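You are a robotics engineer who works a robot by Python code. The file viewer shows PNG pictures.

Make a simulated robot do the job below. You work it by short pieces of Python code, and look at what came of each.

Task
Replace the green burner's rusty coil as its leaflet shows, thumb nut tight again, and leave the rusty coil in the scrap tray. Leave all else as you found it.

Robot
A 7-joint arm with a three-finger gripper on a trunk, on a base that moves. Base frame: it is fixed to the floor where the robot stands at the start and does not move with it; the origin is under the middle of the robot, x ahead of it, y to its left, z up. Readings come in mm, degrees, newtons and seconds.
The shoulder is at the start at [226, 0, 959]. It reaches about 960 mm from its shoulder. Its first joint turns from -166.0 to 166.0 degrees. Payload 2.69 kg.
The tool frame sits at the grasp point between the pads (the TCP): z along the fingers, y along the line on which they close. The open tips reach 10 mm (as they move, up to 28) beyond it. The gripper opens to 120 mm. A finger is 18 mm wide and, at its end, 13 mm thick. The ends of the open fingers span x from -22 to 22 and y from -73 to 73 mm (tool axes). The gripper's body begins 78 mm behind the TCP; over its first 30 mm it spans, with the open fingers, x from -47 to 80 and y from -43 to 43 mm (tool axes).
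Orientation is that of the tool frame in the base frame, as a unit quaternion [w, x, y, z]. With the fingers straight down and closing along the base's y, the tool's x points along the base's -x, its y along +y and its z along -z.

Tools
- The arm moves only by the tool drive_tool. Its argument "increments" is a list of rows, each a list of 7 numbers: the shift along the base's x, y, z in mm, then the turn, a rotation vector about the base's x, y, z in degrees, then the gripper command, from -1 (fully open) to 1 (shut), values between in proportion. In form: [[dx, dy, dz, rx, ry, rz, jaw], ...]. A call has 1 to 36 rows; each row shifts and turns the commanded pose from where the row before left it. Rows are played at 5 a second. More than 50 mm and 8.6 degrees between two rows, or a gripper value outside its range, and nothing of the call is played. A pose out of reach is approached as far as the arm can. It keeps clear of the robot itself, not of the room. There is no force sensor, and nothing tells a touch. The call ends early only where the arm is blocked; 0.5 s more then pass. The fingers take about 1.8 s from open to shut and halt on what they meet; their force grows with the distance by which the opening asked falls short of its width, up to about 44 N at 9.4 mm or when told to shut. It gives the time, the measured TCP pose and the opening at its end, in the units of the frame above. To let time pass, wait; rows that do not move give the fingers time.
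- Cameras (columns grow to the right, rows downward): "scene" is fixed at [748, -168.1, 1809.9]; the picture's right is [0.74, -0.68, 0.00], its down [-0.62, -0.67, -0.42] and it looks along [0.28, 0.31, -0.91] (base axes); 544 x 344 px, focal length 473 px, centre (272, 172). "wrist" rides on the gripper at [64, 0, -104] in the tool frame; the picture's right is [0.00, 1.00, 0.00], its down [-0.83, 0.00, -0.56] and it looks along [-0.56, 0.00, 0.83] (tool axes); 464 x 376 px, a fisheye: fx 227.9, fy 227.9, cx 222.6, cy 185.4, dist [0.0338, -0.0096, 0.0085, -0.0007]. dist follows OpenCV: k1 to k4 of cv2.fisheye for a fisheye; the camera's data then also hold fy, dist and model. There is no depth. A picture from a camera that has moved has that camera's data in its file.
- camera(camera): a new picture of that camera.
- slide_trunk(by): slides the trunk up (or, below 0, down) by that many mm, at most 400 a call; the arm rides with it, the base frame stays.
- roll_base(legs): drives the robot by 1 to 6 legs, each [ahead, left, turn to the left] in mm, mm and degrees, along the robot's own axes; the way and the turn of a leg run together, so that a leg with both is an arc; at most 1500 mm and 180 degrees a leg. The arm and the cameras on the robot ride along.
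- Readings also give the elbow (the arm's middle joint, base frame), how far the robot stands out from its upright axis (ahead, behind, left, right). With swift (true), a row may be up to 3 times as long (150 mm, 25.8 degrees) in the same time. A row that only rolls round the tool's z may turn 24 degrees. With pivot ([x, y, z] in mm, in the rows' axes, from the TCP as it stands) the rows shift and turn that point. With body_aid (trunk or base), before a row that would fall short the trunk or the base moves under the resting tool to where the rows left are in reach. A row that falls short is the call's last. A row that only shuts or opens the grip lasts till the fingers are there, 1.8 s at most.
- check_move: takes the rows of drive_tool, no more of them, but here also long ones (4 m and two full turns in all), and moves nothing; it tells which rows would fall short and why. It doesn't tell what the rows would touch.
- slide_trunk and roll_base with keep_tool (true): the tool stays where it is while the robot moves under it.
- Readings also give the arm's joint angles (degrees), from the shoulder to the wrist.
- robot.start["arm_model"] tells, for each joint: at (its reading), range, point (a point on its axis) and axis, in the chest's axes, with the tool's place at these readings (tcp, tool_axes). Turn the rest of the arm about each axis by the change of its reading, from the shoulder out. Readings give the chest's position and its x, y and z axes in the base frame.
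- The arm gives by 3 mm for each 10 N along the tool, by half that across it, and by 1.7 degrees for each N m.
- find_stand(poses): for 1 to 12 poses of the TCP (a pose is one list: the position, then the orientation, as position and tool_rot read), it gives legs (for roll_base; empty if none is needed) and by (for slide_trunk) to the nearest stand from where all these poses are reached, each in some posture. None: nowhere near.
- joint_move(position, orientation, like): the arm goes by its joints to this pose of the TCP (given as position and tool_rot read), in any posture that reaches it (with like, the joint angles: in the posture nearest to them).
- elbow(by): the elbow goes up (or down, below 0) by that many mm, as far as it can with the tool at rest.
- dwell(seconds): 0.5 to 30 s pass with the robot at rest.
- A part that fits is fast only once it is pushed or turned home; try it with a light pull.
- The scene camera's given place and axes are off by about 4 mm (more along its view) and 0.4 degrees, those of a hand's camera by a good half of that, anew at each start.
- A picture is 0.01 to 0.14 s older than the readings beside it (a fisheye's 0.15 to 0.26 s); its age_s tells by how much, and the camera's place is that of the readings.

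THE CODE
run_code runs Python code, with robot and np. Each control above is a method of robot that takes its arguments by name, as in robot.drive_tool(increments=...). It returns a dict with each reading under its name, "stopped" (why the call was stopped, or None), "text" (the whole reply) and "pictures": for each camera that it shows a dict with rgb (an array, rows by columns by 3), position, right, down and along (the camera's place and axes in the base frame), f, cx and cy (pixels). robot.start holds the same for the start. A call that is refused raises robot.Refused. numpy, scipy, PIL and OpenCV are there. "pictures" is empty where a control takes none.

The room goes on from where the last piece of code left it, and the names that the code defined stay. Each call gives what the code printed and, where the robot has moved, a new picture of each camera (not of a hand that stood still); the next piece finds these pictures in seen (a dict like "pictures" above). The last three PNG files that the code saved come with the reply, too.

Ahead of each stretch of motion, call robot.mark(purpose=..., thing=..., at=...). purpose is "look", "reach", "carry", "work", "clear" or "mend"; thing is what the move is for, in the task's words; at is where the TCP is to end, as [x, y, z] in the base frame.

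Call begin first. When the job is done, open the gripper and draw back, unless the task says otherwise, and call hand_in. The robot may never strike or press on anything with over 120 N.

Request:
begin()

```text
The code runs in /workdir/runs/start0.
time_s: 0.0
position: [535.4, 37.3, 1120.3]
tool_rot: [0.001, 0.001, 1.0, 0.001]
width: 119.7
joint angles: [61.5, 123.8, -47.5, 102.6, -42.8, 115.2, -114.3]
elbow: [384.7, -235.4, 1178.0]
trunk travel left (down, up): [-536.0, 77.0]
robot x, y, heading: [2.3, -2.1, -0.1]
stands out: [584.0, 306.0, 306.0, 306.0]
chest position: [125.6, 0.2, 958.4]
chest axes: [[1.0, 0.0, 0.0], [0.0, 1.0, 0.0], [0.0, 0.0, 1.0]]
at 0 s; pictures: scene, wrist
```

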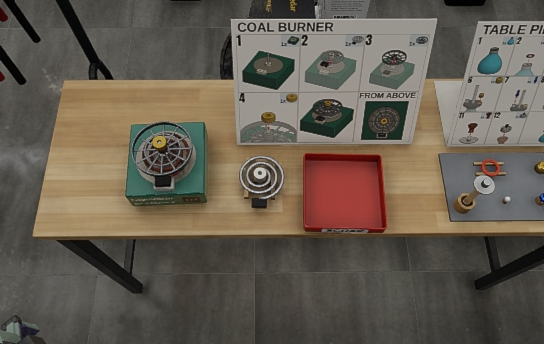

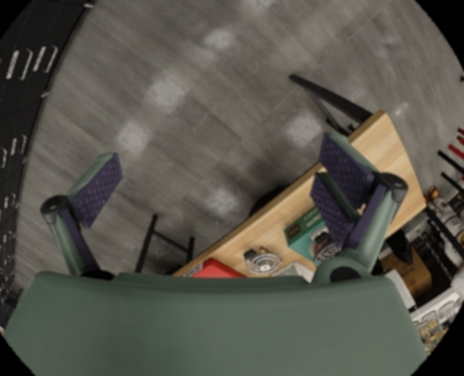

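```python
from PIL import Image
import cv2
print(robot.start.keys())
print(robot.start['arm_model'])
s=robot.start['pictures']['scene']
print({k:v for k,v in s.items() if k!='rgb'})
w=robot.start['pictures']['wrist']
print({k:v for k,v in w.items() if k!='rgb'})
def crop(img,box,sc,name):
    im=Image.fromarray(img).crop(box)
    im=im.resize((int(im.width*sc),int(im.height*sc)),Image.LANCZOS); im.save(name)
crop(s['rgb'],(225,10,445,155),6,'a.png')
crop(s['rgb'],(115,110,300,220),7,'b.png')
crop(s['rgb'],(0,0,544,344),2.5,'c.png')
```

```text
dict_keys(['stopped', 'text', 'time_s', 'position', 'tool_rot', 'width', 'joint angles', 'elbow', 'trunk travel left (down, up)', 'robot x, y, heading', 'stands out', 'chest position', 'chest axes', 'pictures', 'arm_model'])
{'at': [61.48, 123.76, -47.53, 102.58, -42.78, 115.16, -114.29], 'range': [[-164.0, 164.0], [-66.0, 124.0], [-147.0, 147.0], [2.0, 147.0], [-164.0, 164.0], [-115.0, 115.0], [-172.0, 172.0]], 'point': [[100.0, 0.0, 100.0], [100.0, 0.0, 0.0], [142.9, -78.9, 60.0], [259.5, -238.9, 219.9], [319.5, -163.8, 292.5], [410.3, 38.1, 397.0], [410.5, 38.1, 327.0]], 'axis': [[0.0, 0.0, -1.0], [-0.8786, -0.4775, 0.0], [0.397, -0.7305, 0.5557], [-0.789, 0.0377, 0.6132], [0.3711, 0.8247, 0.4269], [-0.9116, 0.411, -0.0014], [0.002, 0.0011, -1.0]], 'slides': [False, False, False, False, False, False, False], 'tcp': [410.8, 38.3, 161.6], 'tool_axes': [[-1.0, -0.0004, -0.002], [-0.0004, 1.0, 0.0011], [0.002, 0.0011, -1.0]]}
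{'position': array([ 748. , -168.1, 1809.9]), 'right': array([ 0.7359, -0.6771,  0.    ]), 'down': array([-0.6154, -0.6689, -0.417 ]), 'along': array([ 0.2823,  0.3069, -0.9089]), 'f': 472.6, 'cx': 272.0, 'cy': 172.0, 'age_s': 0.045}
{'position': array([ 473.2,   37.8, 1224.8]), 'right': array([-5.1e-03,  1.0e+00,  6.0e-04]), 'down': array([0.8294, 0.0039, 0.5586]), 'along': array([ 0.5586,  0.0033, -0.8294]), 'f': 227.9, 'cx': 222.6, 'cy': 185.4, 'fy': 227.9, 'dist': array([ 0.0338, -0.0096,  0.0085, -0.0007]), 'model': 'fisheye', 'age_s': 0.216}
at 0 s; pictures: a.png, b.png, c.png
```

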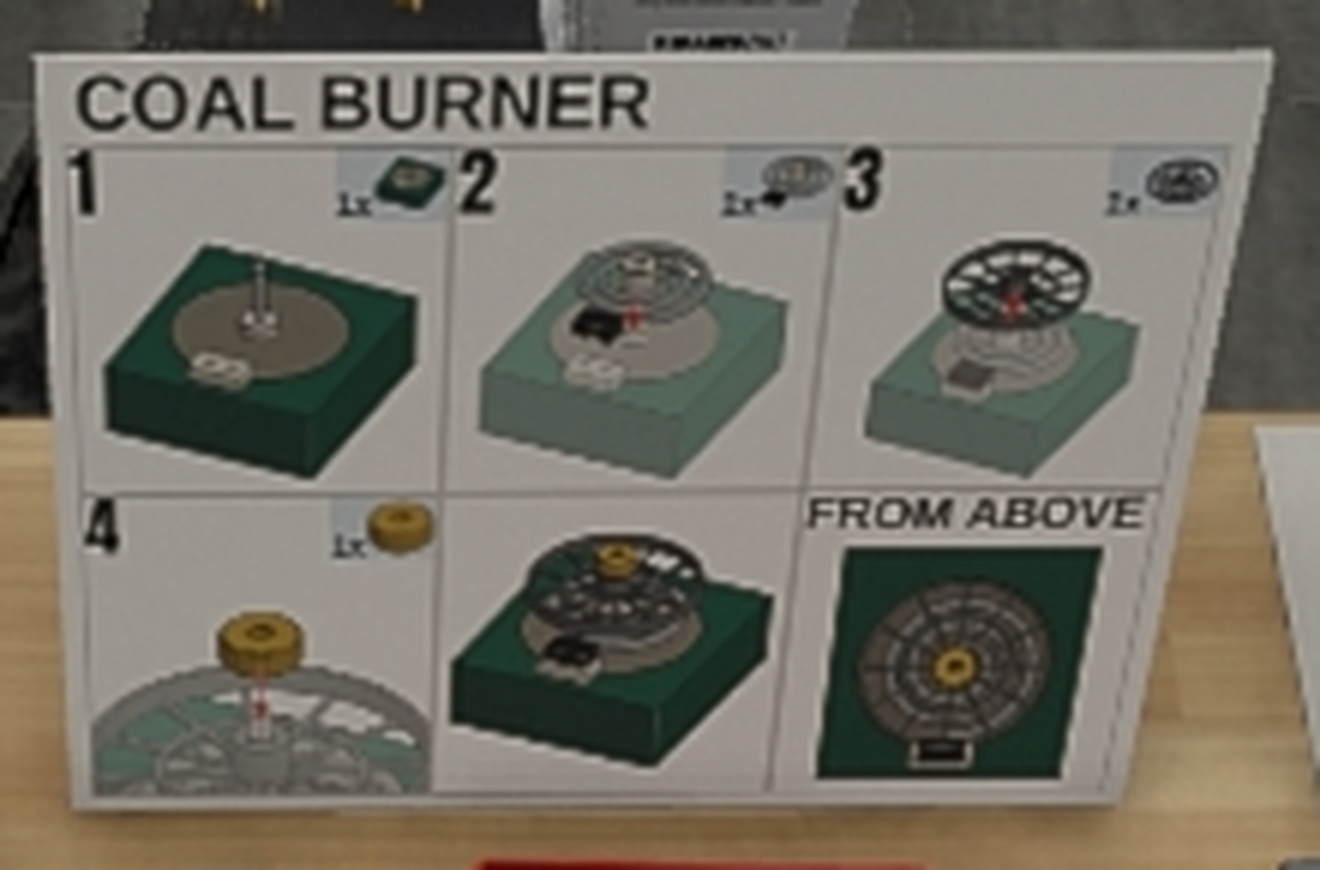

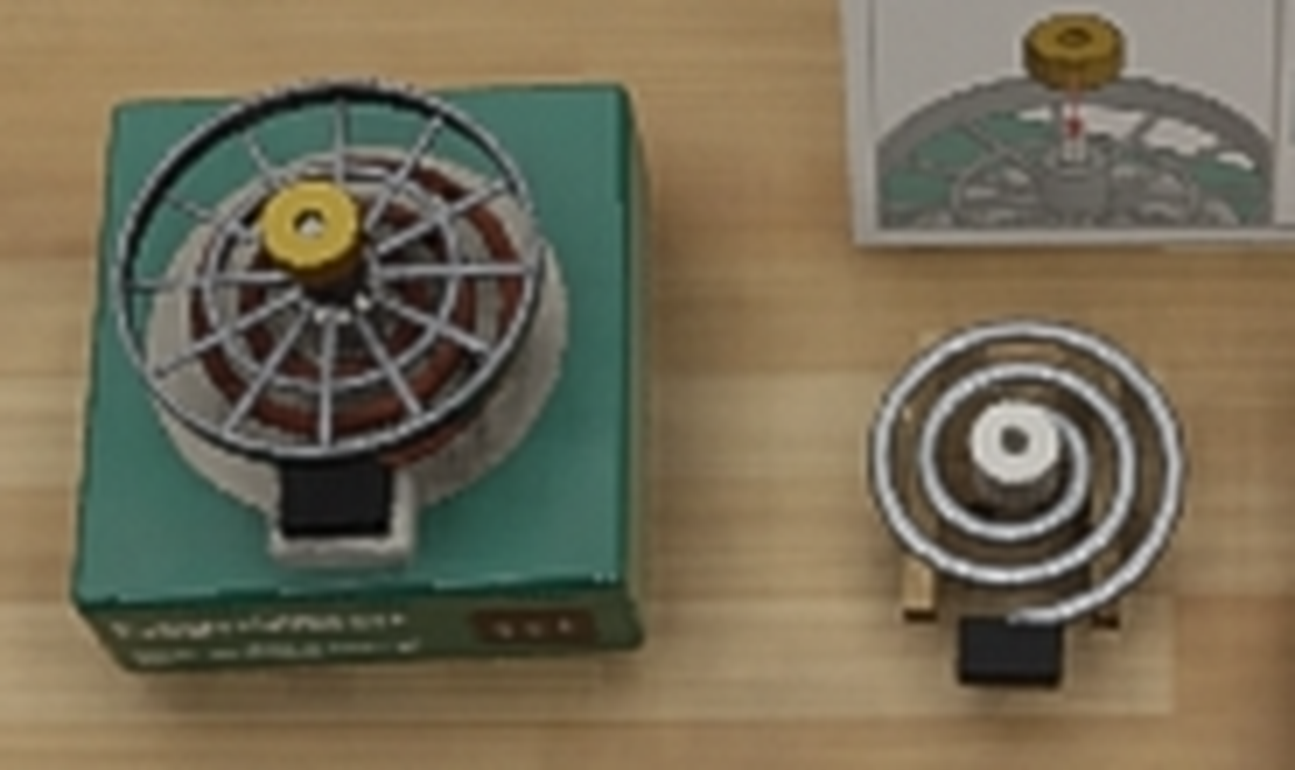

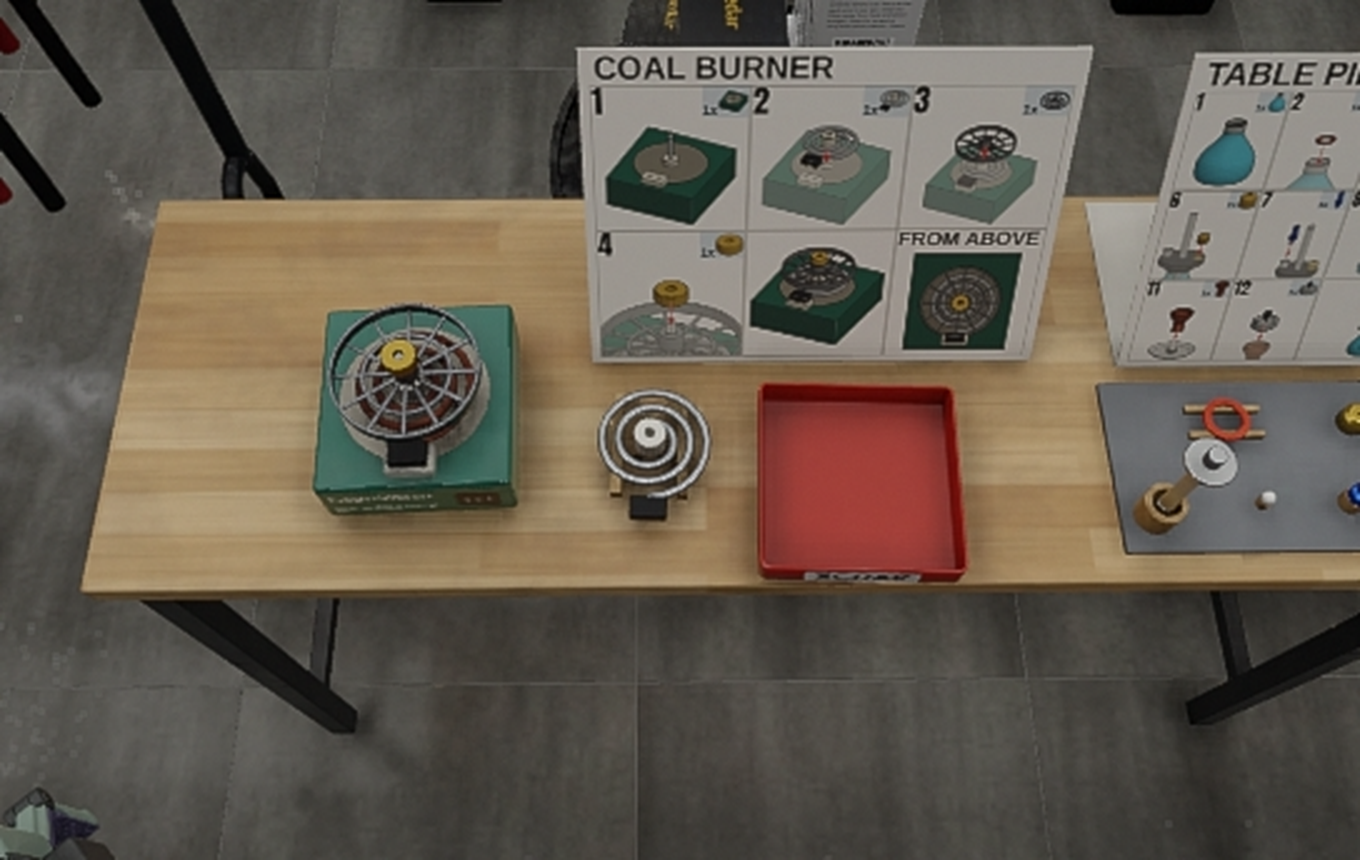

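```python
from scipy.spatial.transform import Rotation as Rot
def ray(c,u,v):
    if c.get('model')=='fisheye':
        K=np.array([[c['f'],0,c['cx']],[0,c['fy'],c['cy']],[0,0,1.]])
        x=(u-c['cx'])/c['f']; y=(v-c['cy'])/c['fy']; td=np.hypot(x,y); th=td
        k=c['dist']
        for i in range(20):
            f=th*(1+k[0]*th**2+k[1]*th**4+k[2]*th**6+k[3]*th**8)-td
            df=1+3*k[0]*th**2+5*k[1]*th**4+7*k[2]*th**6+9*k[3]*th**8
            th-=f/df
        sc=np.sin(th)/max(td,1e-9)
        d=x*sc*c['right']+y*sc*c['down']+np.cos(th)*c['along']
    else:
        d=(u-c['cx'])/c['f']*c['right']+(v-c['cy'])/c['f']*c['down']+c['along']
    return np.array(c['position'],float),d/np.linalg.norm(d)
def proj(c,P):
    P=np.atleast_2d(np.array(P,float))-c['position']
    x=P@c['right'];y=P@c['down'];z=P@c['along']
    if c.get('model')=='fisheye':
        r=np.hypot(x,y);th=np.arctan2(r,z);k=c['dist']
        td=th*(1+k[0]*th**2+k[1]*th**4+k[2]*th**6+k[3]*th**8)
        s=td/np.maximum(r,1e-9)
        return np.c_[c['cx']+c['f']*x*s,c['cy']+c['fy']*y*s]
    return np.c_[c['cx']+c['f']*x/z,c['cy']+c['f']*y/z]
def onz(c,u,v,z):
    o,d=ray(c,u,v); return o+d*(z-o[2])/d[2]
def tri(*obs):
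    A=np.zeros((3,3));b=np.zeros(3);rs=[]
    for c,u,v in obs:
        o,d=ray(c,u,v);M=np.eye(3)-np.outer(d,d);A+=M;b+=M@o;rs.append((o,M))
    P=np.linalg.solve(A,b)
    return P,[round(float(np.linalg.norm(M@(P-o))),1) for o,M in rs]
np.set_printoptions(precision=2,suppress=True)
S=[robot.camera(camera='scene')['pictures']['scene']['rgb'].astype(float) for i in range(8)]
print(np.abs(S[0]-S[1]).mean())
W=[robot.camera(camera='wrist')['pictures']['wrist']['rgb'].astype(float) for i in range(8)]
print(np.abs(W[0]-W[1]).mean())
S0=np.mean(S,0).astype(np.uint8);W0=np.mean(W,0).astype(np.uint8)
s0=dict(s);w0=dict(w)
crop(W0,(160,90,440,300),5,'a.png')
crop(S0,(115,110,300,220),7,'b.png')
```

```text
0.7999992875056999
1.4058296649547566
at 0 s; pictures: a.png, b.png
```

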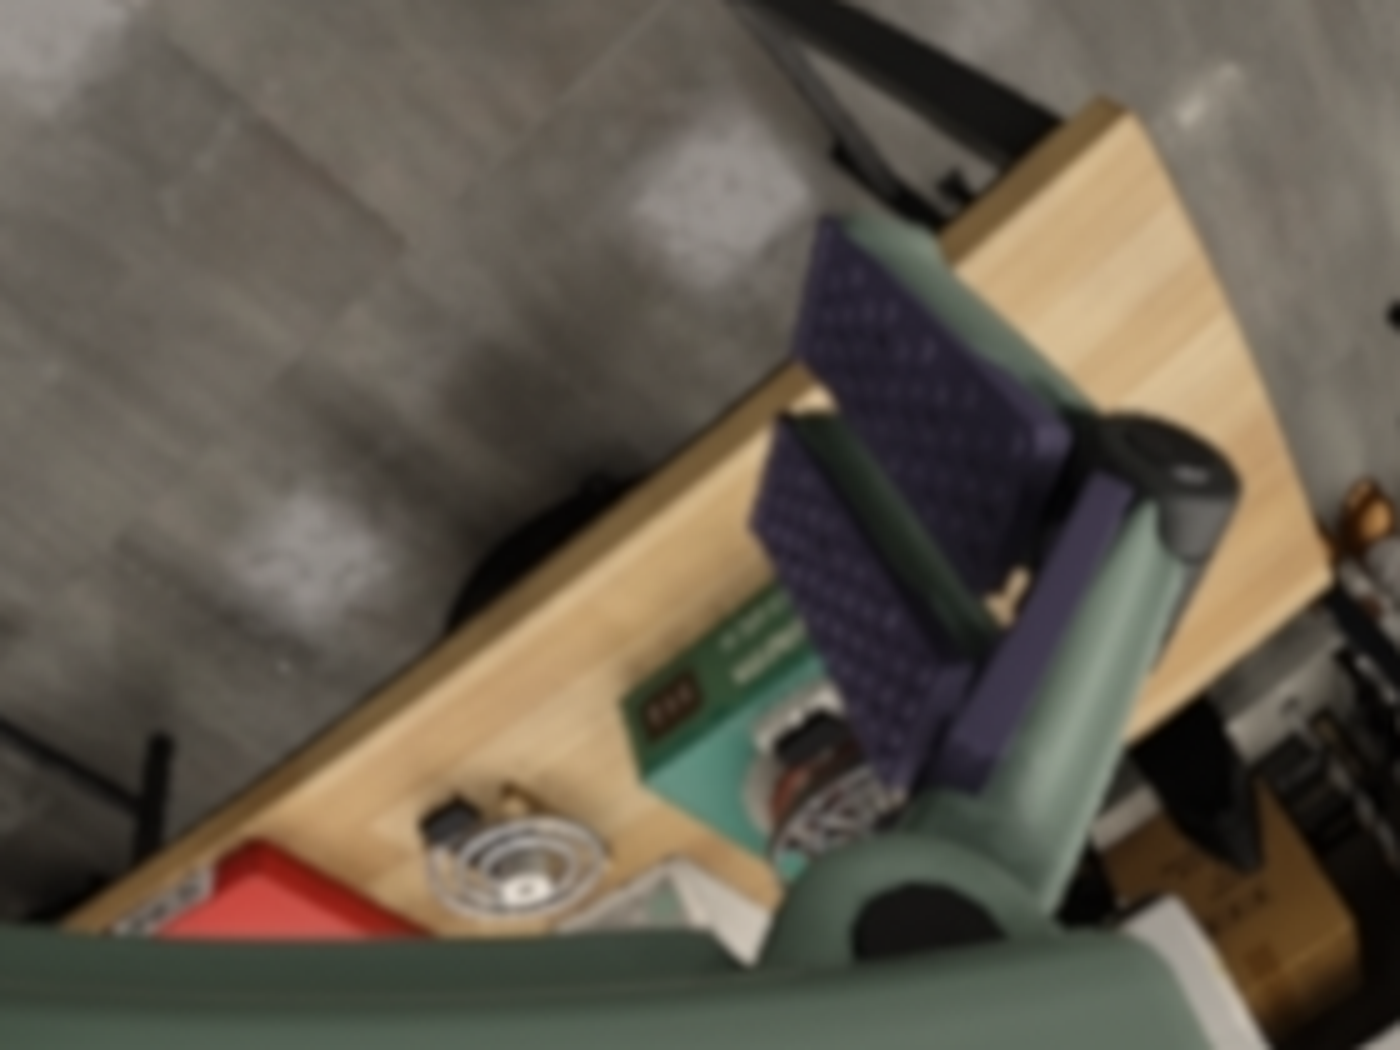

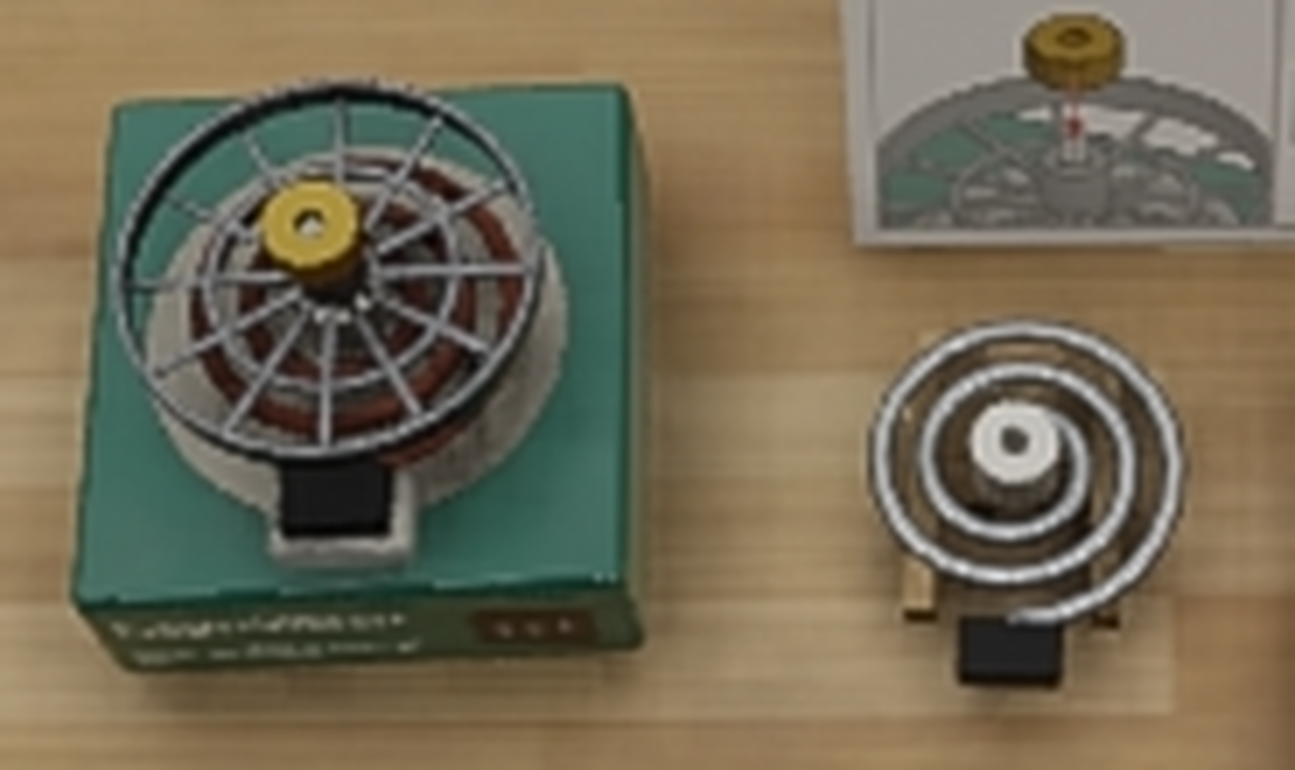

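```python
def wa(x,y): return (w0,160+x/5-0.5,90+y/5-0.5)
def sb(x,y): return (s0,115+x/7-0.5,110+y/7-0.5)
def sc_(x,y): return (s0,x/2.5-0.5,y/2.5-0.5)
print('hub',tri(wa(523,888),sb(1014,440)))
print('table front-left',tri(wa(1133,112),sc_(83,590)))
print('table back-left',tri(wa(1335,575),sc_(161,201)))
print('burner top front right',tri(wa(643,778),sb(622,585)))
print('burner bot front right',tri(wa(620,700),sb(642,648)))
print('tray',tri(wa(255,842),sc_(760,572)))
print('leaflet',tri(wa(668,860),sc_(594,361)))
```

```text
hub (array([1028.41,  171.16,  833.3 ]), [8.8, 8.8])
table front-left (array([566.09, 426.11, 774.62]), [6.4, 6.4])
table back-left (array([847.62, 742.47, 779.8 ]), [4.3, 4.3])
burner top front right (array([899.5 , 209.73, 859.73]), [6.3, 6.3])
burner bot front right (array([898.83, 209.5 , 804.99]), [7.1, 7.1])
tray (array([1015.02,   13.53,  807.65]), [8.9, 8.9])
leaflet (array([1049.01,  273.22,  802.47]), [9.8, 9.8])
at 0 s; pictures: none, as the robot has not moved
```

```python
ea=np.array([0.7359,-0.6771,0]);eb=np.array([0.6771,0.7359,0]);ez=np.array([0,0,1.])
def ab(P): P=np.array(P); return np.array([P@ea,P@eb,P[2]])
def xy(a,b,z): return a*ea+b*eb+z*ez
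for z in (780,790,800):
    print('z',z)
    for n,p in dict(fl=(83,590),bl=(161,201),fr=(1350,585),leafL=(594,361),leafR=(1030,360),trayfr=(963,580)).items():
        print(n,ab(onz(*sc_(*p),z)))
    print('burner bottom',ab(onz(*sb(642,648),z)),ab(onz(*sb(130,670),z)))
for z in (840,850,860):
    print(z,[ab(onz(*sb(*p),z)) for p in [(76,603),(622,585),(625,88),(113,103)]])
for z in (900,915,930): print('nut',ab(onz(*sb(311,224),z)),ab(onz(*sb(262,224),z)),ab(onz(*sb(360,224),z)))
print('tray',[ab(onz(*sc_(*p),815)) for p in [(760,572),(965,572),(952,386),(759,384)]])
am=robot.start['arm_model']
def fk(q,chest=np.zeros(3),Rc=np.eye(3)):
    P=np.array(am['tcp'],float);R=np.array(am['tool_axes']).T;E=np.array(am['point'][3],float)
    for i in range(6,-1,-1):
        a=np.array(am['axis'][i]);a=a/np.linalg.norm(a);p=np.array(am['point'][i])
        M=Rot.from_rotvec(a*np.radians(q[i]-am['at'][i])).as_matrix()
        P=p+M@(P-p);R=M@R
        if i<3:E=p+M@(E-p)
    return chest+Rc@P,Rc@R,chest+Rc@E
def Rdown(yaw): return Rot.from_euler('z',yaw,degrees=True).as_matrix()@np.diag([-1.,1,-1])
def quat(R): q=Rot.from_matrix(R).as_quat(); return [float(q[3]),float(q[0]),float(q[1]),float(q[2])]
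poses=[list(map(float,xy(*p)))+quat(Rdown(47.4)) for p in [(417,846,920),(417,846,1020),(641,822,850),(830,790,850),(240,800,840)]]
print(robot.find_stand(poses=poses)['text'])
```

```text
z 780
fl [123.77 697.49 780.  ]
bl [ 116.24 1122.09  780.  ]
fr [1269.46  702.18  780.  ]
leafL [578.18 931.48 780.  ]
leafR [1008.2   932.59  780.  ]
trayfr [919.68 706.88 780.  ]
burner bottom [510.95 778.19 780.  ] [341.51 770.39 780.  ]
z 790
fl [129.02 694.43 790.  ]
bl [ 121.56 1114.91  790.  ]
fr [1263.59  699.07  790.  ]
leafL [579.01 926.15 790.  ]
leafR [1004.86  927.26  790.  ]
trayfr [917.2  703.74 790.  ]
burner bottom [512.44 774.35 790.  ] [344.65 766.63 790.  ]
z 800
fl [134.27 691.37 800.  ]
bl [ 126.89 1107.73  800.  ]
fr [1257.71  695.97  800.  ]
leafL [579.85 920.82 800.  ]
leafR [1001.52  921.92  800.  ]
trayfr [914.72 700.59 800.  ]
burner bottom [513.93 770.52 800.  ] [347.78 762.86 800.  ]
840 [array([340.53, 770.33, 840.  ]), array([512.33, 776.45, 840.  ]), array([502.33, 958.1 , 840.  ]), array([329.49, 952.24, 840.  ])]
850 [array([343.86, 766.33, 850.  ]), array([513.89, 772.39, 850.  ]), array([504.  , 952.17, 850.  ]), array([332.95, 946.36, 850.  ])]
860 [array([347.2 , 762.33, 860.  ]), array([515.46, 768.33, 860.  ]), array([505.67, 946.24, 860.  ]), array([336.4 , 940.49, 860.  ])]
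nut [417.38 873.47 900.  ] [402.1  873.47 900.  ] [432.66 873.47 900.  ]
nut [421.45 865.38 915.  ] [406.42 865.38 915.  ] [436.48 865.38 915.  ]
nut [425.52 857.29 930.  ] [410.75 857.29 930.  ] [440.3  857.29 930.  ]
tray [array([733.4 , 703.18, 815.  ]), array([913.48, 703.18, 815.  ]), array([919.54, 886.17, 815.  ]), array([737.59, 888.28, 815.  ])]
legs: [[375.0, 0.0, 0.0]]
by: 0.0
at 0 s; pictures: scene, wrist
```

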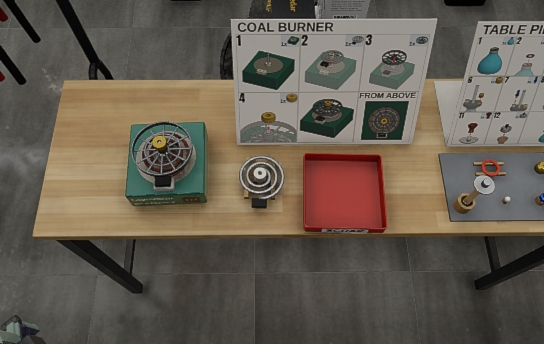

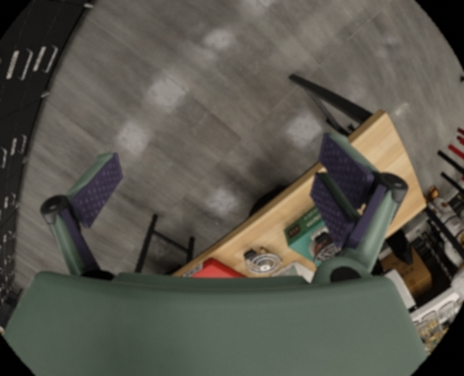

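```python
from scipy.optimize import least_squares
lo=np.array(am['range'])[:,0];hi=np.array(am['range'])[:,1]
def ik(P,R,q0,chest,Rc=np.eye(3),w=0.05):
    q0=np.clip(q0,lo+1e-3,hi-1e-3)
    def f(q):
        p,r,e=fk(q,chest,Rc)
        return np.r_[p-P,np.degrees(Rot.from_matrix(r@R.T).as_rotvec())*5,w*(q-q0)]
    r=least_squares(f,q0,bounds=(lo,hi))
    return r.x,np.linalg.norm(r.fun[:6])
q0=np.array(robot.start['joint angles'])
for (bx,by,h) in [(375,0,0),(330,0,0),(450,-130,47)]:
    Rc=Rot.from_euler('z',h,degrees=True).as_matrix();ch=np.array([bx,by,958.4])+Rc@[125.6,0,0]
    print(bx,by,h)
    q=q0
    for p in [(422,862,1050),(422,862,935),(240,810,850),(641,822,850),(828,795,850)]:
        q,e=ik(xy(*p),Rdown(47.4),q,ch,Rc);print(p,q.round(0),round(e,1),ab(fk(q,ch,Rc)[2]).round())
print(xy(422,862,918))
```

```text
375 0 0
(422, 862, 1050) [   5.  123.  -70.   90.  -56.  107. -132.] 0.1 [ 656.  615. 1162.]
(422, 862, 935) [   7.  115.  -77.  103.  -63.   96. -127.] 0.0 [ 687.  621. 1116.]
(240, 810, 850) [ -16.  113.  -86.  110.  -67.   85. -102.] 0.0 [ 586.  706. 1102.]
(641, 822, 850) [  35.  105.  -82.  109.  -73.   93. -152.] 0.0 [ 780.  489. 1058.]
(828, 795, 850) [  41.   90.  -72.   93.  -90.  108. -172.] 24.7 [801. 449. 972.]
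330 0 0
(422, 862, 1050) [   4.  121.  -72.   83.  -60.  109. -138.] 0.1 [ 624.  594. 1151.]
(422, 862, 935) [   7.  112.  -78.   97.  -66.   99. -133.] 0.0 [ 658.  596. 1102.]
(240, 810, 850) [ -12.  110.  -85.  108.  -69.   88. -107.] 0.0 [ 574.  672. 1085.]
(641, 822, 850) [  32.  104.  -83.  100.  -75.   94. -158.] 0.0 [ 744.  477. 1049.]
(828, 795, 850) [  38.   94.  -76.   87.  -90.  104. -172.] 47.4 [764. 437. 991.]
450 -130 47
(422, 862, 1050) [  55.  117.  -63.   95.  -59.  112. -128.] 0.0 [ 663.  638. 1135.]
(422, 862, 935) [  58.  108.  -70.  109.  -66.  102. -124.] 0.0 [ 693.  639. 1081.]
(240, 810, 850) [ 35. 107. -80. 117. -70.  91. -97.] 0.0 [ 593.  732. 1070.]
(641, 822, 850) [  86.   98.  -76.  112.  -77.  100. -153.] 0.0 [ 773.  492. 1018.]
(828, 795, 850) [  92.   90.  -72.   96.  -90.  108. -172.] 36.4 [782. 450. 971.]
[894.21 348.61 918.  ]
at 0 s; pictures: none, as the robot has not moved
```

```python
LOG=[]
def Rq(q): return Rot.from_quat([q[1],q[2],q[3],q[0]]).as_matrix()
def jaw(wd): return float(np.clip(1-2*wd/120.,-1,1))
def yawof(R):
    M=R@np.diag([-1.,1,-1]); return np.degrees(np.arctan2(M[1,0],M[0,0]))
def show(r):
    R=Rq(r['tool_rot'])
    print('t',r['time_s'],'pos',r['position'],'yaw %.1f'%yawof(R),'tilt',np.degrees(R[:2,2]).round(2),'w',r['width'],'q',r['joint angles'],'stopped',r['stopped'])
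class C: pass
C.P=None;C.yaw=0.;C.w=120.
def rows_to(P=None,yaw=None,w=None,n=None,step=40.,rstep=8.,ease=True):
    P=C.P.copy() if P is None else np.array(P,float); yaw=C.yaw if yaw is None else yaw; w=C.w if w is None else w
    d=P-C.P;dy=yaw-C.yaw
    if n is None: n=max(1,int(np.ceil(max(np.linalg.norm(d)/step,abs(dy)/rstep))))
    rows=[[*(d/n),0,0,dy/n,jaw(C.w+(w-C.w)*(i+1)/n)] for i in range(n)]
    C.P=P;C.yaw=yaw;C.w=w
    return [[float(x) for x in r] for r in rows]
def play(rows,**kw):
    global last
    for i in range(0,len(rows),36):
        r=robot.drive_tool(increments=rows[i:i+36],**kw);last=r
        if r['stopped']: print('STOPPED',r['text']);break
    show(r);print('   cmd',C.P,round(C.yaw,1),'err',np.array(r['position'])-C.P)
    return r
def snap(cam='wrist',n=4):
    rs=[robot.camera(camera=cam) for i in range(n)]
    c=dict(rs[-1]['pictures'][cam]);c['rgb']=np.mean([r['pictures'][cam]['rgb'].astype(float) for r in rs],0).round().astype(np.uint8)
    c['P']=np.array(last['position']);c['R']=Rq(last['tool_rot']);c['w']=last['width']
    return c
robot.mark(purpose='reach',thing='thumb nut',at=[894,349,935])
r=robot.roll_base(legs=[[375,0,0]]);last=r;print(r['text'])
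C.P=np.array(r['position']);C.yaw=yawof(Rq(r['tool_rot']))
P0=C.P.copy();y0=C.yaw
rows=rows_to([894,349,1040],-75,w=70,n=10)
print(robot.check_move(increments=rows)['text'])
```

```text
time_s: 2.2
position: [912.0, 41.2, 1120.2]
tool_rot: [-0.001, -0.001, 1.0, 0.001]
width: 119.7
joint angles: [61.4, 123.8, -47.6, 102.5, -42.7, 115.2, -114.3]
elbow: [761.4, -235.7, 1180.8]
trunk travel left (down, up): [-536.0, 77.0]
robot x, y, heading: [373.5, 2.7, 0.3]
stands out: [586.0, 306.0, 306.0, 306.0]
chest position: [503.0, 0.4, 958.2]
chest axes: [[1.0, 0.0032, -0.0013], [-0.0032, 1.0, 0.0001], [0.0013, -0.0001, 1.0]]
every row is in reach
at 2 s; pictures: scene, wrist
```

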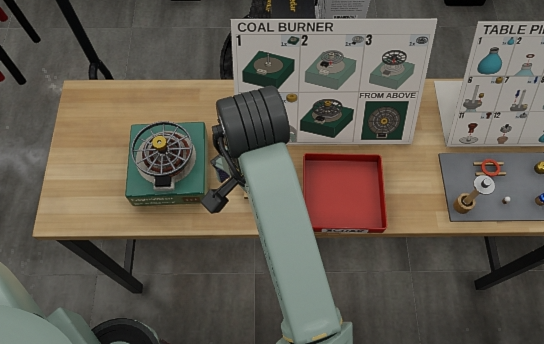

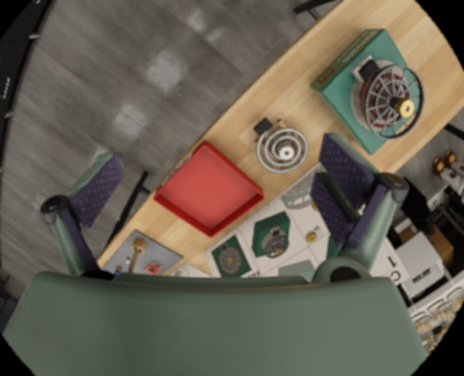

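```python
w1=snap()
crop(w1['rgb'],(240,20,440,190),6,'a.png')
r=play(rows)
w2=snap()
crop(w2['rgb'],(120,40,340,260),5,'b.png')
```

```text
t 4.7 pos [893.4, 348.6, 1041.6] yaw -75.2 tilt [ 0.29 -0.37] w 70.0 q [4.9, 121.3, -70.0, 90.9, -57.1, 106.8, -8.1] stopped None
   cmd [ 894.  349. 1040.] -75 err [-0.6 -0.4  1.6]
at 5 s; pictures: scene, wrist, a.png, b.png
```

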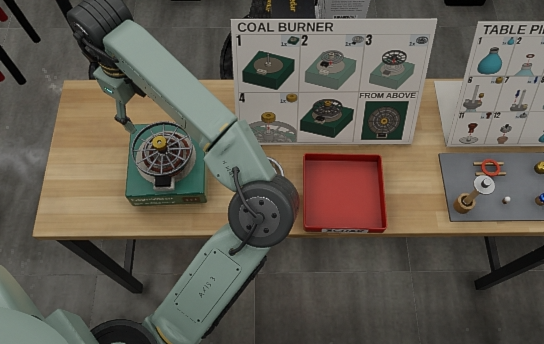

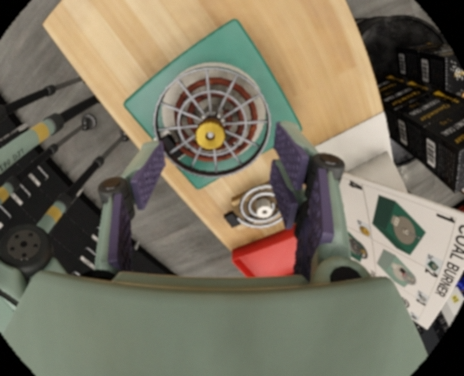

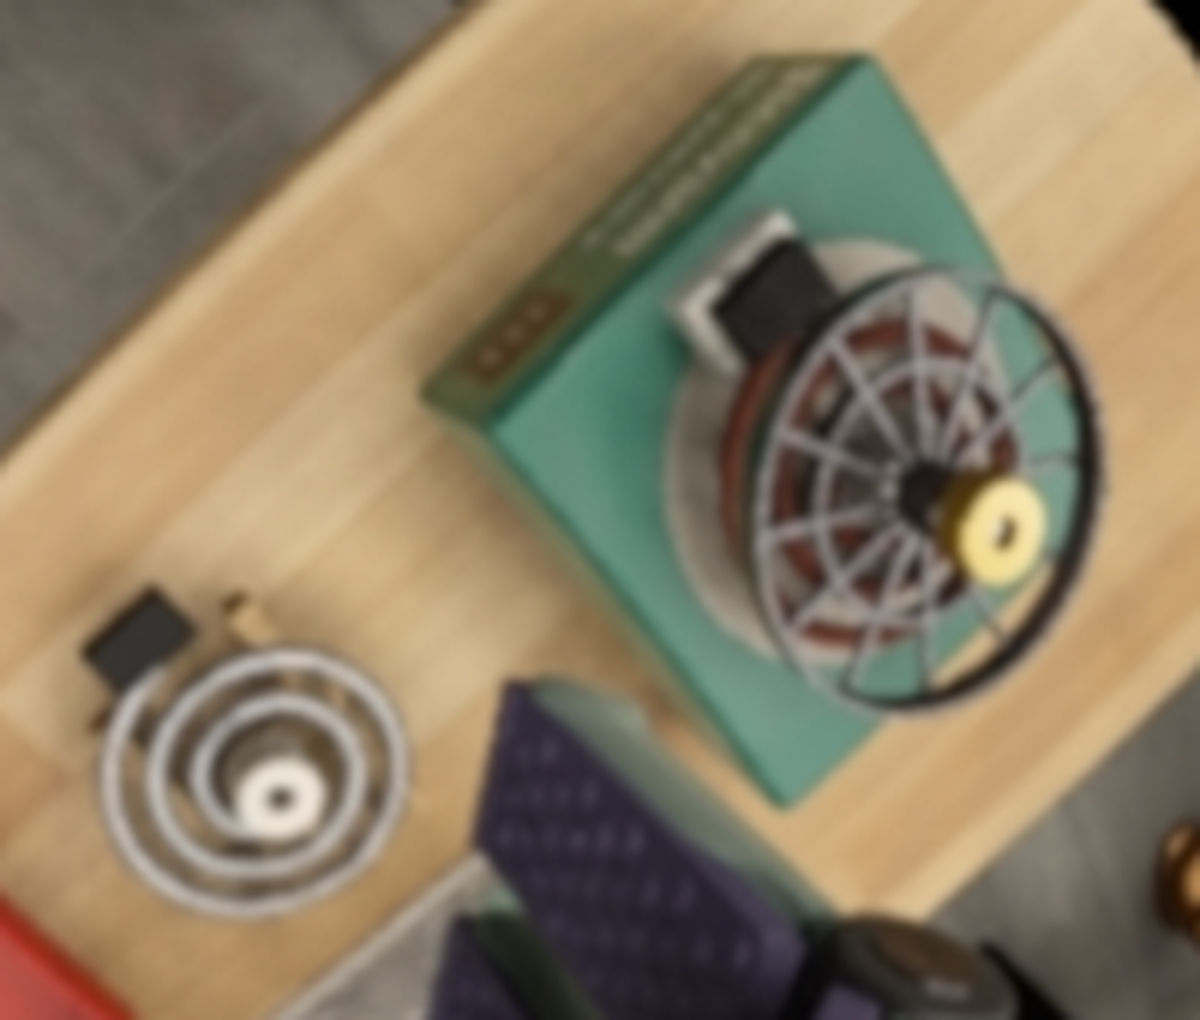

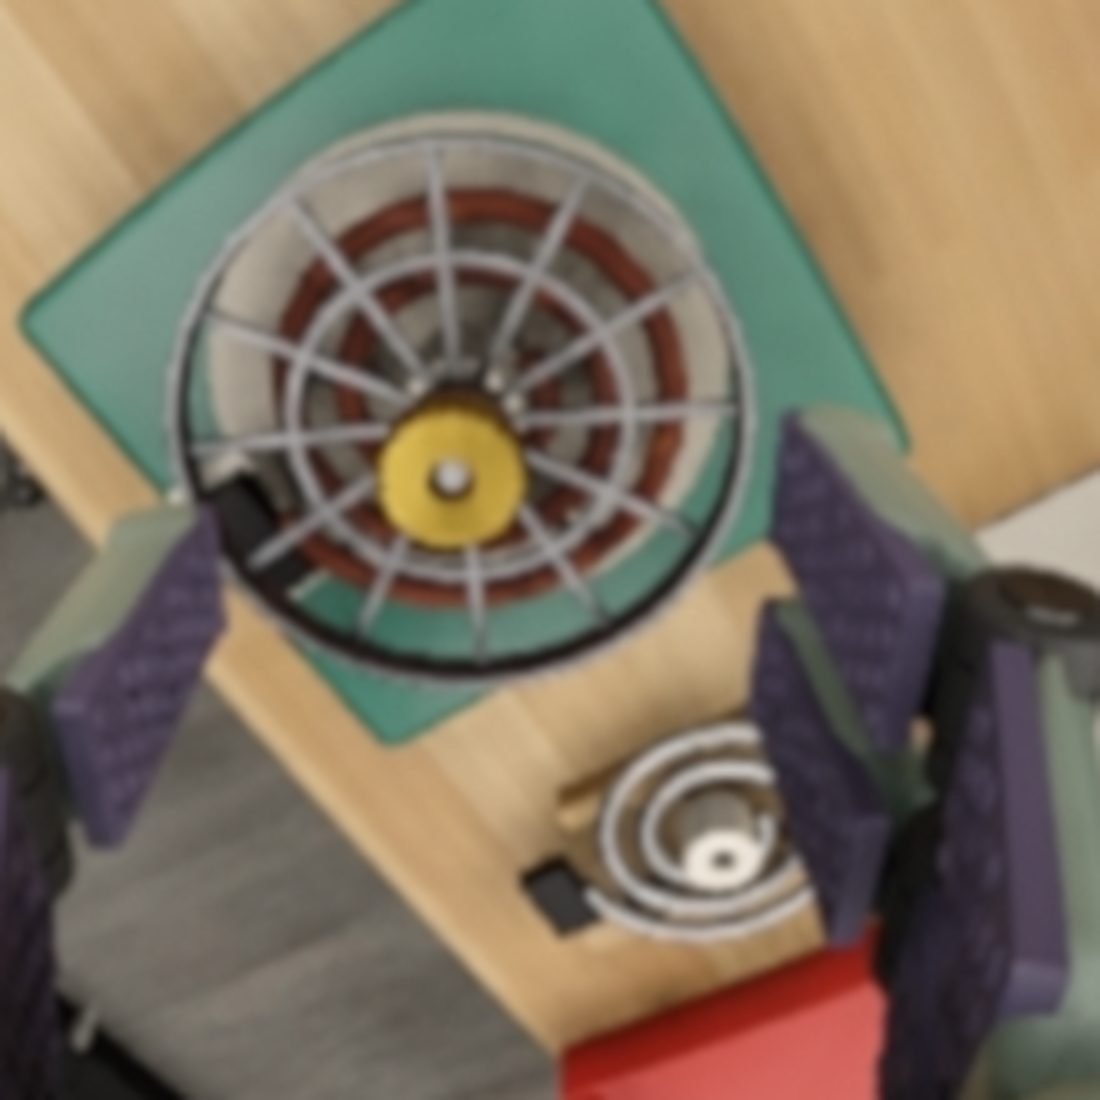

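```python
def px(c,box,sc):
    return lambda x,y:(c,box[0]+x/sc-0.5,box[1]+y/sc-0.5)
A=px(w1,(240,20),6);B=px(w2,(120,40),5)
print('nut',tri(A(1001,532),B(452,476)),tri(A(1001,532),B(452,476),sb(311,224)))
print('hub',tri(A(281,797),B(722,859)),tri(A(281,797),B(722,859),wa(523,888)))
print('burner FR',tri(A(492,430),B(393,747)))
print('burner FL',tri(A(868,55),B(18,320)))
print('burner BR',tri(A(788,808),B(912,447)))
print('plug',tri(A(153,588),B(560,853)),tri(A(80,655),B(520,880)))
for c in (w1,w2): print(c['R'].T@(c['position']-c['P']), c['R'].T@c['along'], c['R'].T@c['right'])
crop(w2['rgb'],(0,0,464,376),3,'a.png')
```

```text
nut (array([890.91, 327.1 , 932.74]), [5.0, 5.0]) (array([891.11, 330.78, 937.26]), [7.5, 5.6, 6.8])
hub (array([1027.62,  166.06,  828.48]), [5.5, 5.5]) (array([1028.08,  164.95,  828.87]), [5.0, 6.2, 2.2])
burner FR (array([898.21, 205.52, 856.91]), [5.7, 5.7])
burner FL (array([769.3 , 314.91, 855.28]), [4.7, 4.7])
burner BR (array([1011.74,  341.36,  857.08]), [2.9, 2.9])
plug (array([974.51, 125.04, 790.93]), [1.7, 1.7]) (array([979.3 , 103.  , 794.55]), [18.9, 18.9])
[  64.11   -0.47 -103.27] [-0.56  0.    0.83] [0.01 1.   0.  ]
[  64.33   -0.66 -104.59] [-0.55  0.    0.83] [0.01 1.   0.  ]
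at 5 s; pictures: a.png
```

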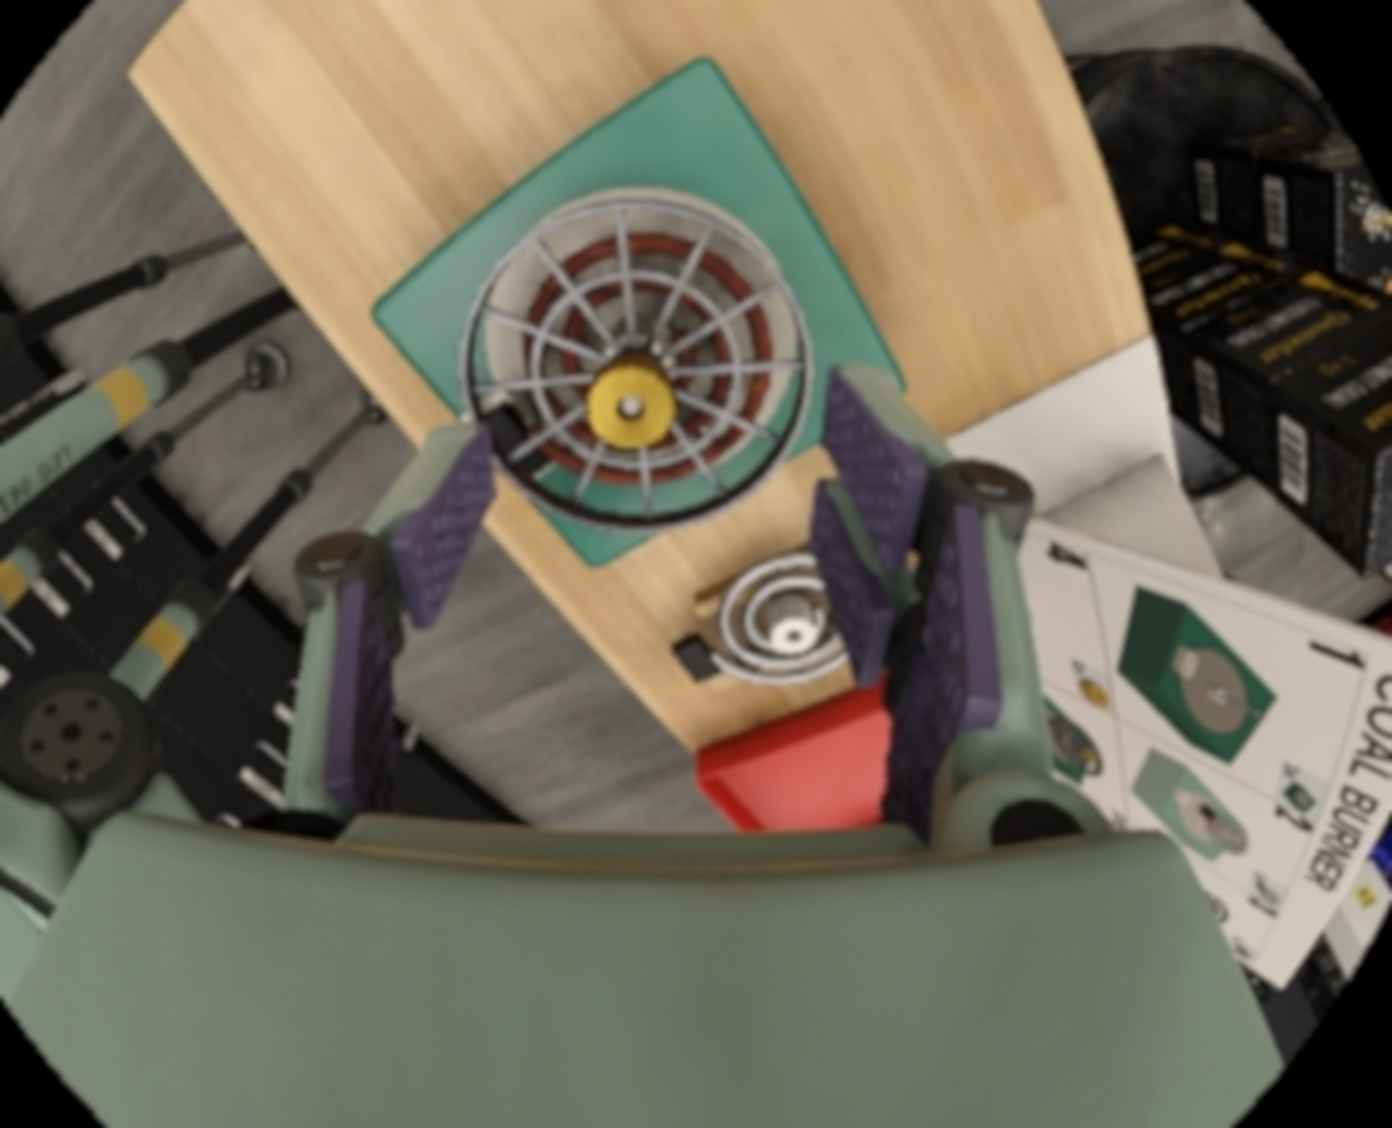

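```python
robot.mark(purpose='reach',thing='thumb nut',at=[891,330,950])
r=play(rows_to([891,330,1015],-160,w=62))
w3=snap()
crop(w3['rgb'],(0,0,464,290),3,'a.png')
r=play(rows_to([891,330,990],-243,w=54))
w4=snap()
crop(w4['rgb'],(0,0,464,290),3,'b.png')
```

```text
t 7.8 pos [890.0, 331.2, 1015.3] yaw -160.1 tilt [ 0.25 -0.07] w 61.9 q [9.1, 119.1, -69.2, 97.9, -57.4, 104.1, 78.5] stopped None
   cmd [ 891.  330. 1015.] -160 err [-1.   1.2  0.3]
t 11.1 pos [890.2, 330.4, 989.7] yaw 116.9 tilt [ 0.04 -0.16] w 54.1 q [10.5, 118.9, -71.8, 100.9, -57.6, 100.3, 161.3] stopped None
   cmd [891. 330. 990.] -243 err [-0.8  0.4 -0.3]
at 11 s; pictures: scene, wrist, a.png, b.png
```

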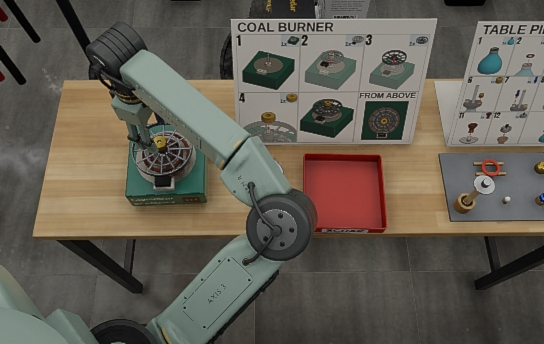

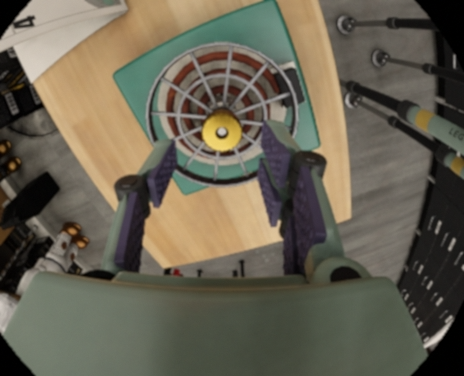

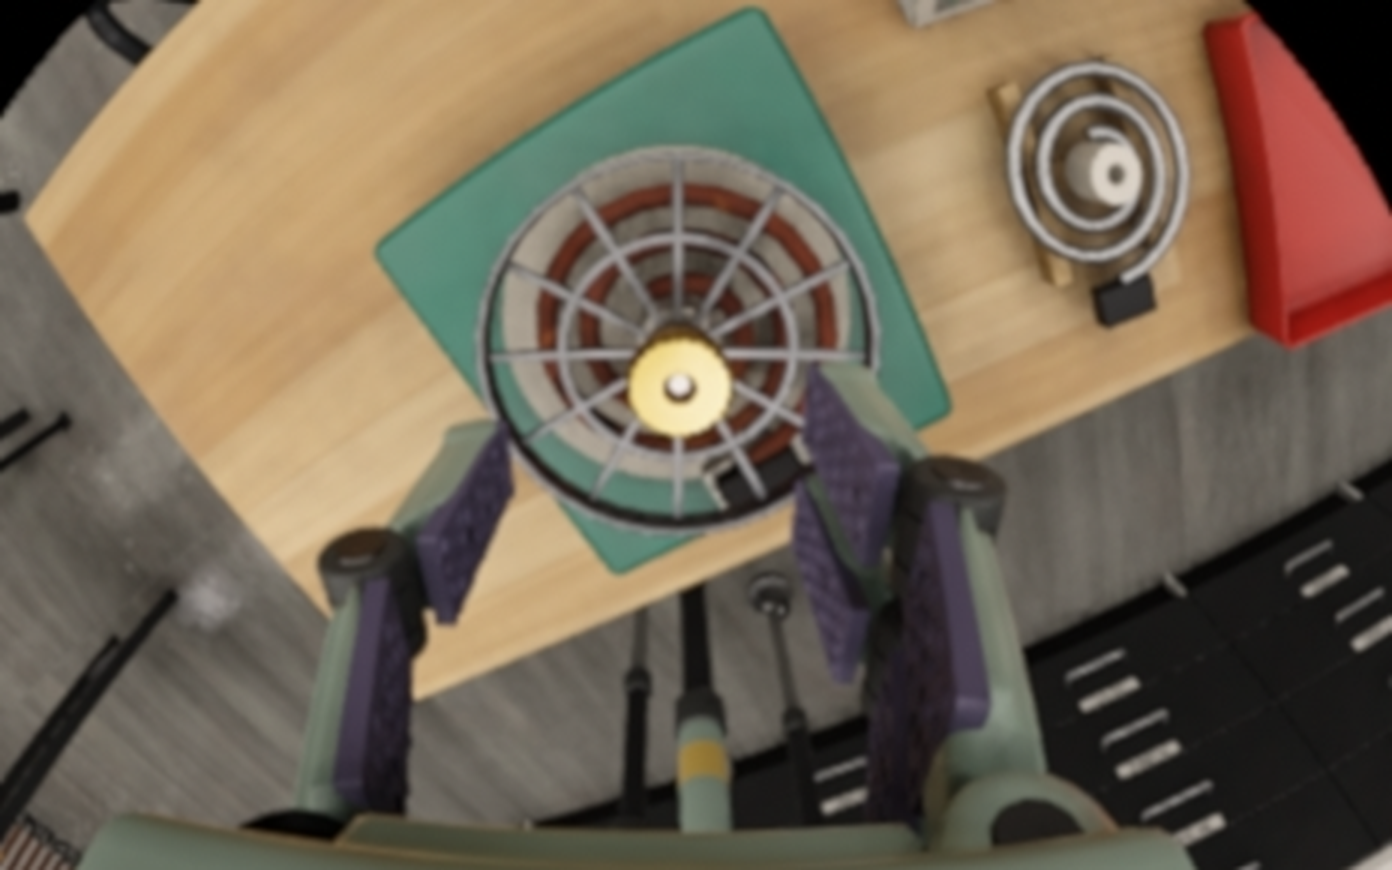

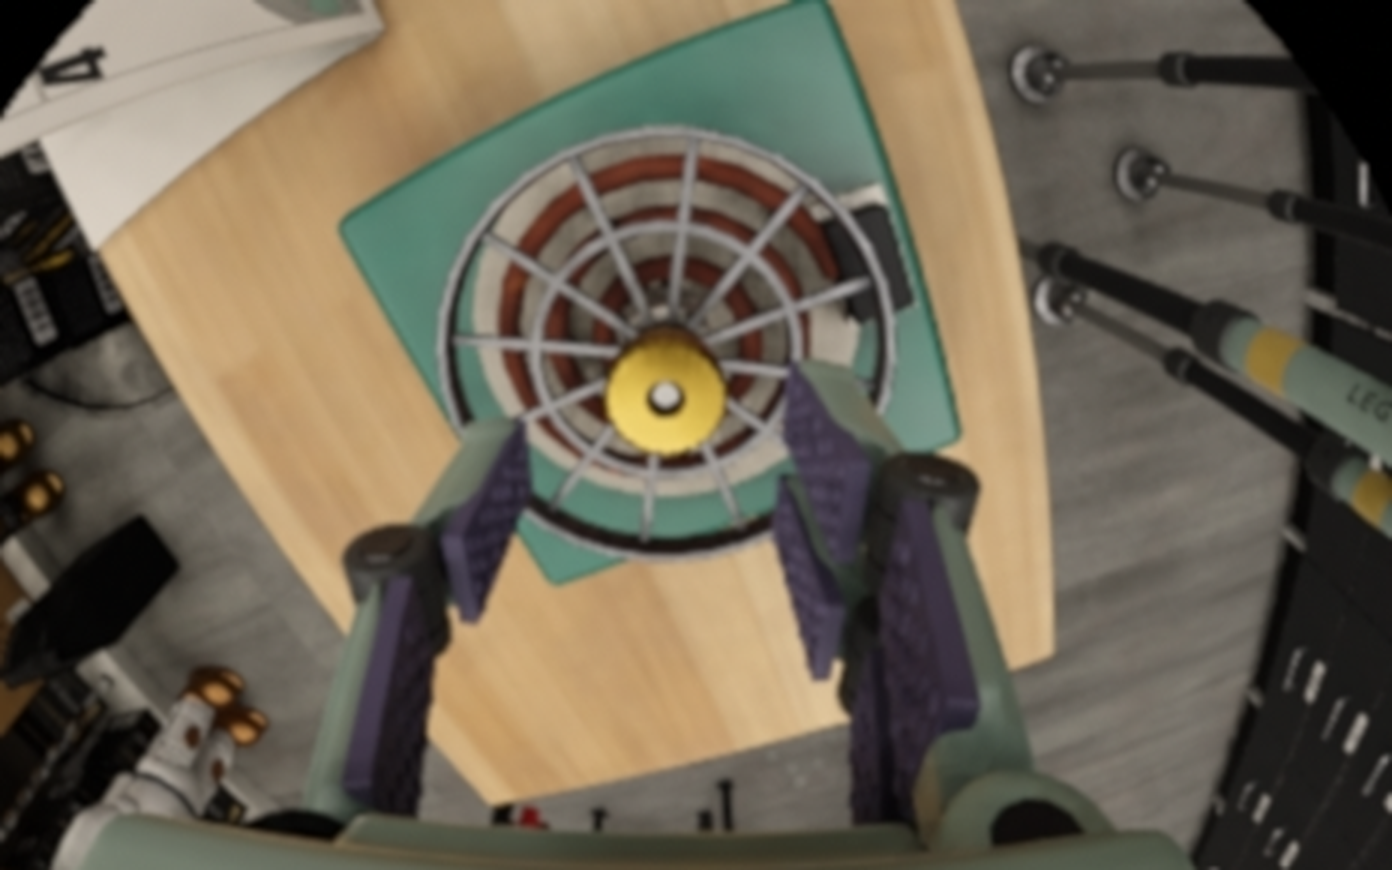

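```python
w0['P']=np.array(robot.start['position']);w0['R']=Rq(robot.start['tool_rot'])
def t3(c): return px(c,(0,0),3)
B3,C3,D3=t3(w2),t3(w3),t3(w4)
OBS={
'nut':[A(1001,532),B(452,476),C3(680,386),D3(666,397),sb(311,224)],
'hub':[wa(523,888),A(281,797),B(722,859),C3(1116,174),sb(1014,440)],
'bFL':[A(868,55),B3(372,315),C3(618,576),D3(962,437),sb(76,603)],
'bFR':[wa(643,778),A(492,430),B3(596,568),C3(953,411),sb(622,585)],
'bBR':[A(788,808),B3(907,388),C3(758,5),D3(338,227),sb(625,86)],
'bBL':[B3(706,57),C3(374,250),D3(556,586),sb(113,103)],
'tFL':[wa(1133,112),B3(130,74),C3(416,700),D3(1055,653),sc_(83,590)],
'tBL':[wa(1335,575),C3(25,217),D3(492,804),sc_(161,201)],
'leafrear':[B3(1152,335),D3(98,251)],
}
for k,o in OBS.items(): print(k,tri(*[x for x in o if x[0] is not s0]))
Rn=np.array([[0,1,0],[-0.83,0,-0.56],[-0.56,0,0.83]]).T  # columns right, down, along in tool
al=np.radians(33.9);Rn=np.array([[0,1,0],[-np.cos(al),0,-np.sin(al)],[-np.sin(al),0,np.cos(al)]]).T
tn=np.array([64,0,-104.])
for c in (w0,w1,w2,w3,w4):
    Rc=np.c_[c['right'],c['down'],c['along']]
    print(c['R'].T@(c['position']-c['P']),np.degrees(Rot.from_matrix(c['R'].T@Rc@Rn.T).as_rotvec()))
```

```text
nut (array([890.5 , 327.41, 933.01]), [5.4, 4.6, 1.8, 0.9])
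hub (array([1029.79,  165.66,  827.02]), [2.7, 4.2, 6.9, 2.5])
bFL (array([769.42, 312.27, 857.86]), [5.0, 4.2, 1.6, 2.2])
bFR (array([898.39, 204.81, 857.56]), [1.4, 5.4, 6.0, 0.4])
bBR (array([1012.49,  342.42,  856.74]), [2.4, 3.8, 1.2, 1.6])
bBL (array([881.17, 450.87, 855.88]), [0.5, 0.7, 1.0])
tFL (array([563.49, 408.25, 788.83]), [2.5, 7.7, 2.9, 4.3])
tBL (array([840.49, 721.06, 788.42]), [0.9, 0.9, 1.5])
leafrear (array([1170.98,  413.4 ,  801.81]), [0.1, 0.1])
[  61.99    0.58 -104.62] [ 0.08  0.05 -0.41]
[  64.11   -0.47 -103.27] [ 0.07  0.01 -0.32]
[  64.33   -0.66 -104.59] [ 0.02  0.21 -0.31]
[  63.72   -1.65 -104.18] [-0.15 -0.01 -0.31]
[  63.16    1.03 -104.33] [ 0.01  0.08 -0.31]
at 11 s; pictures: none, as the robot has not moved
```

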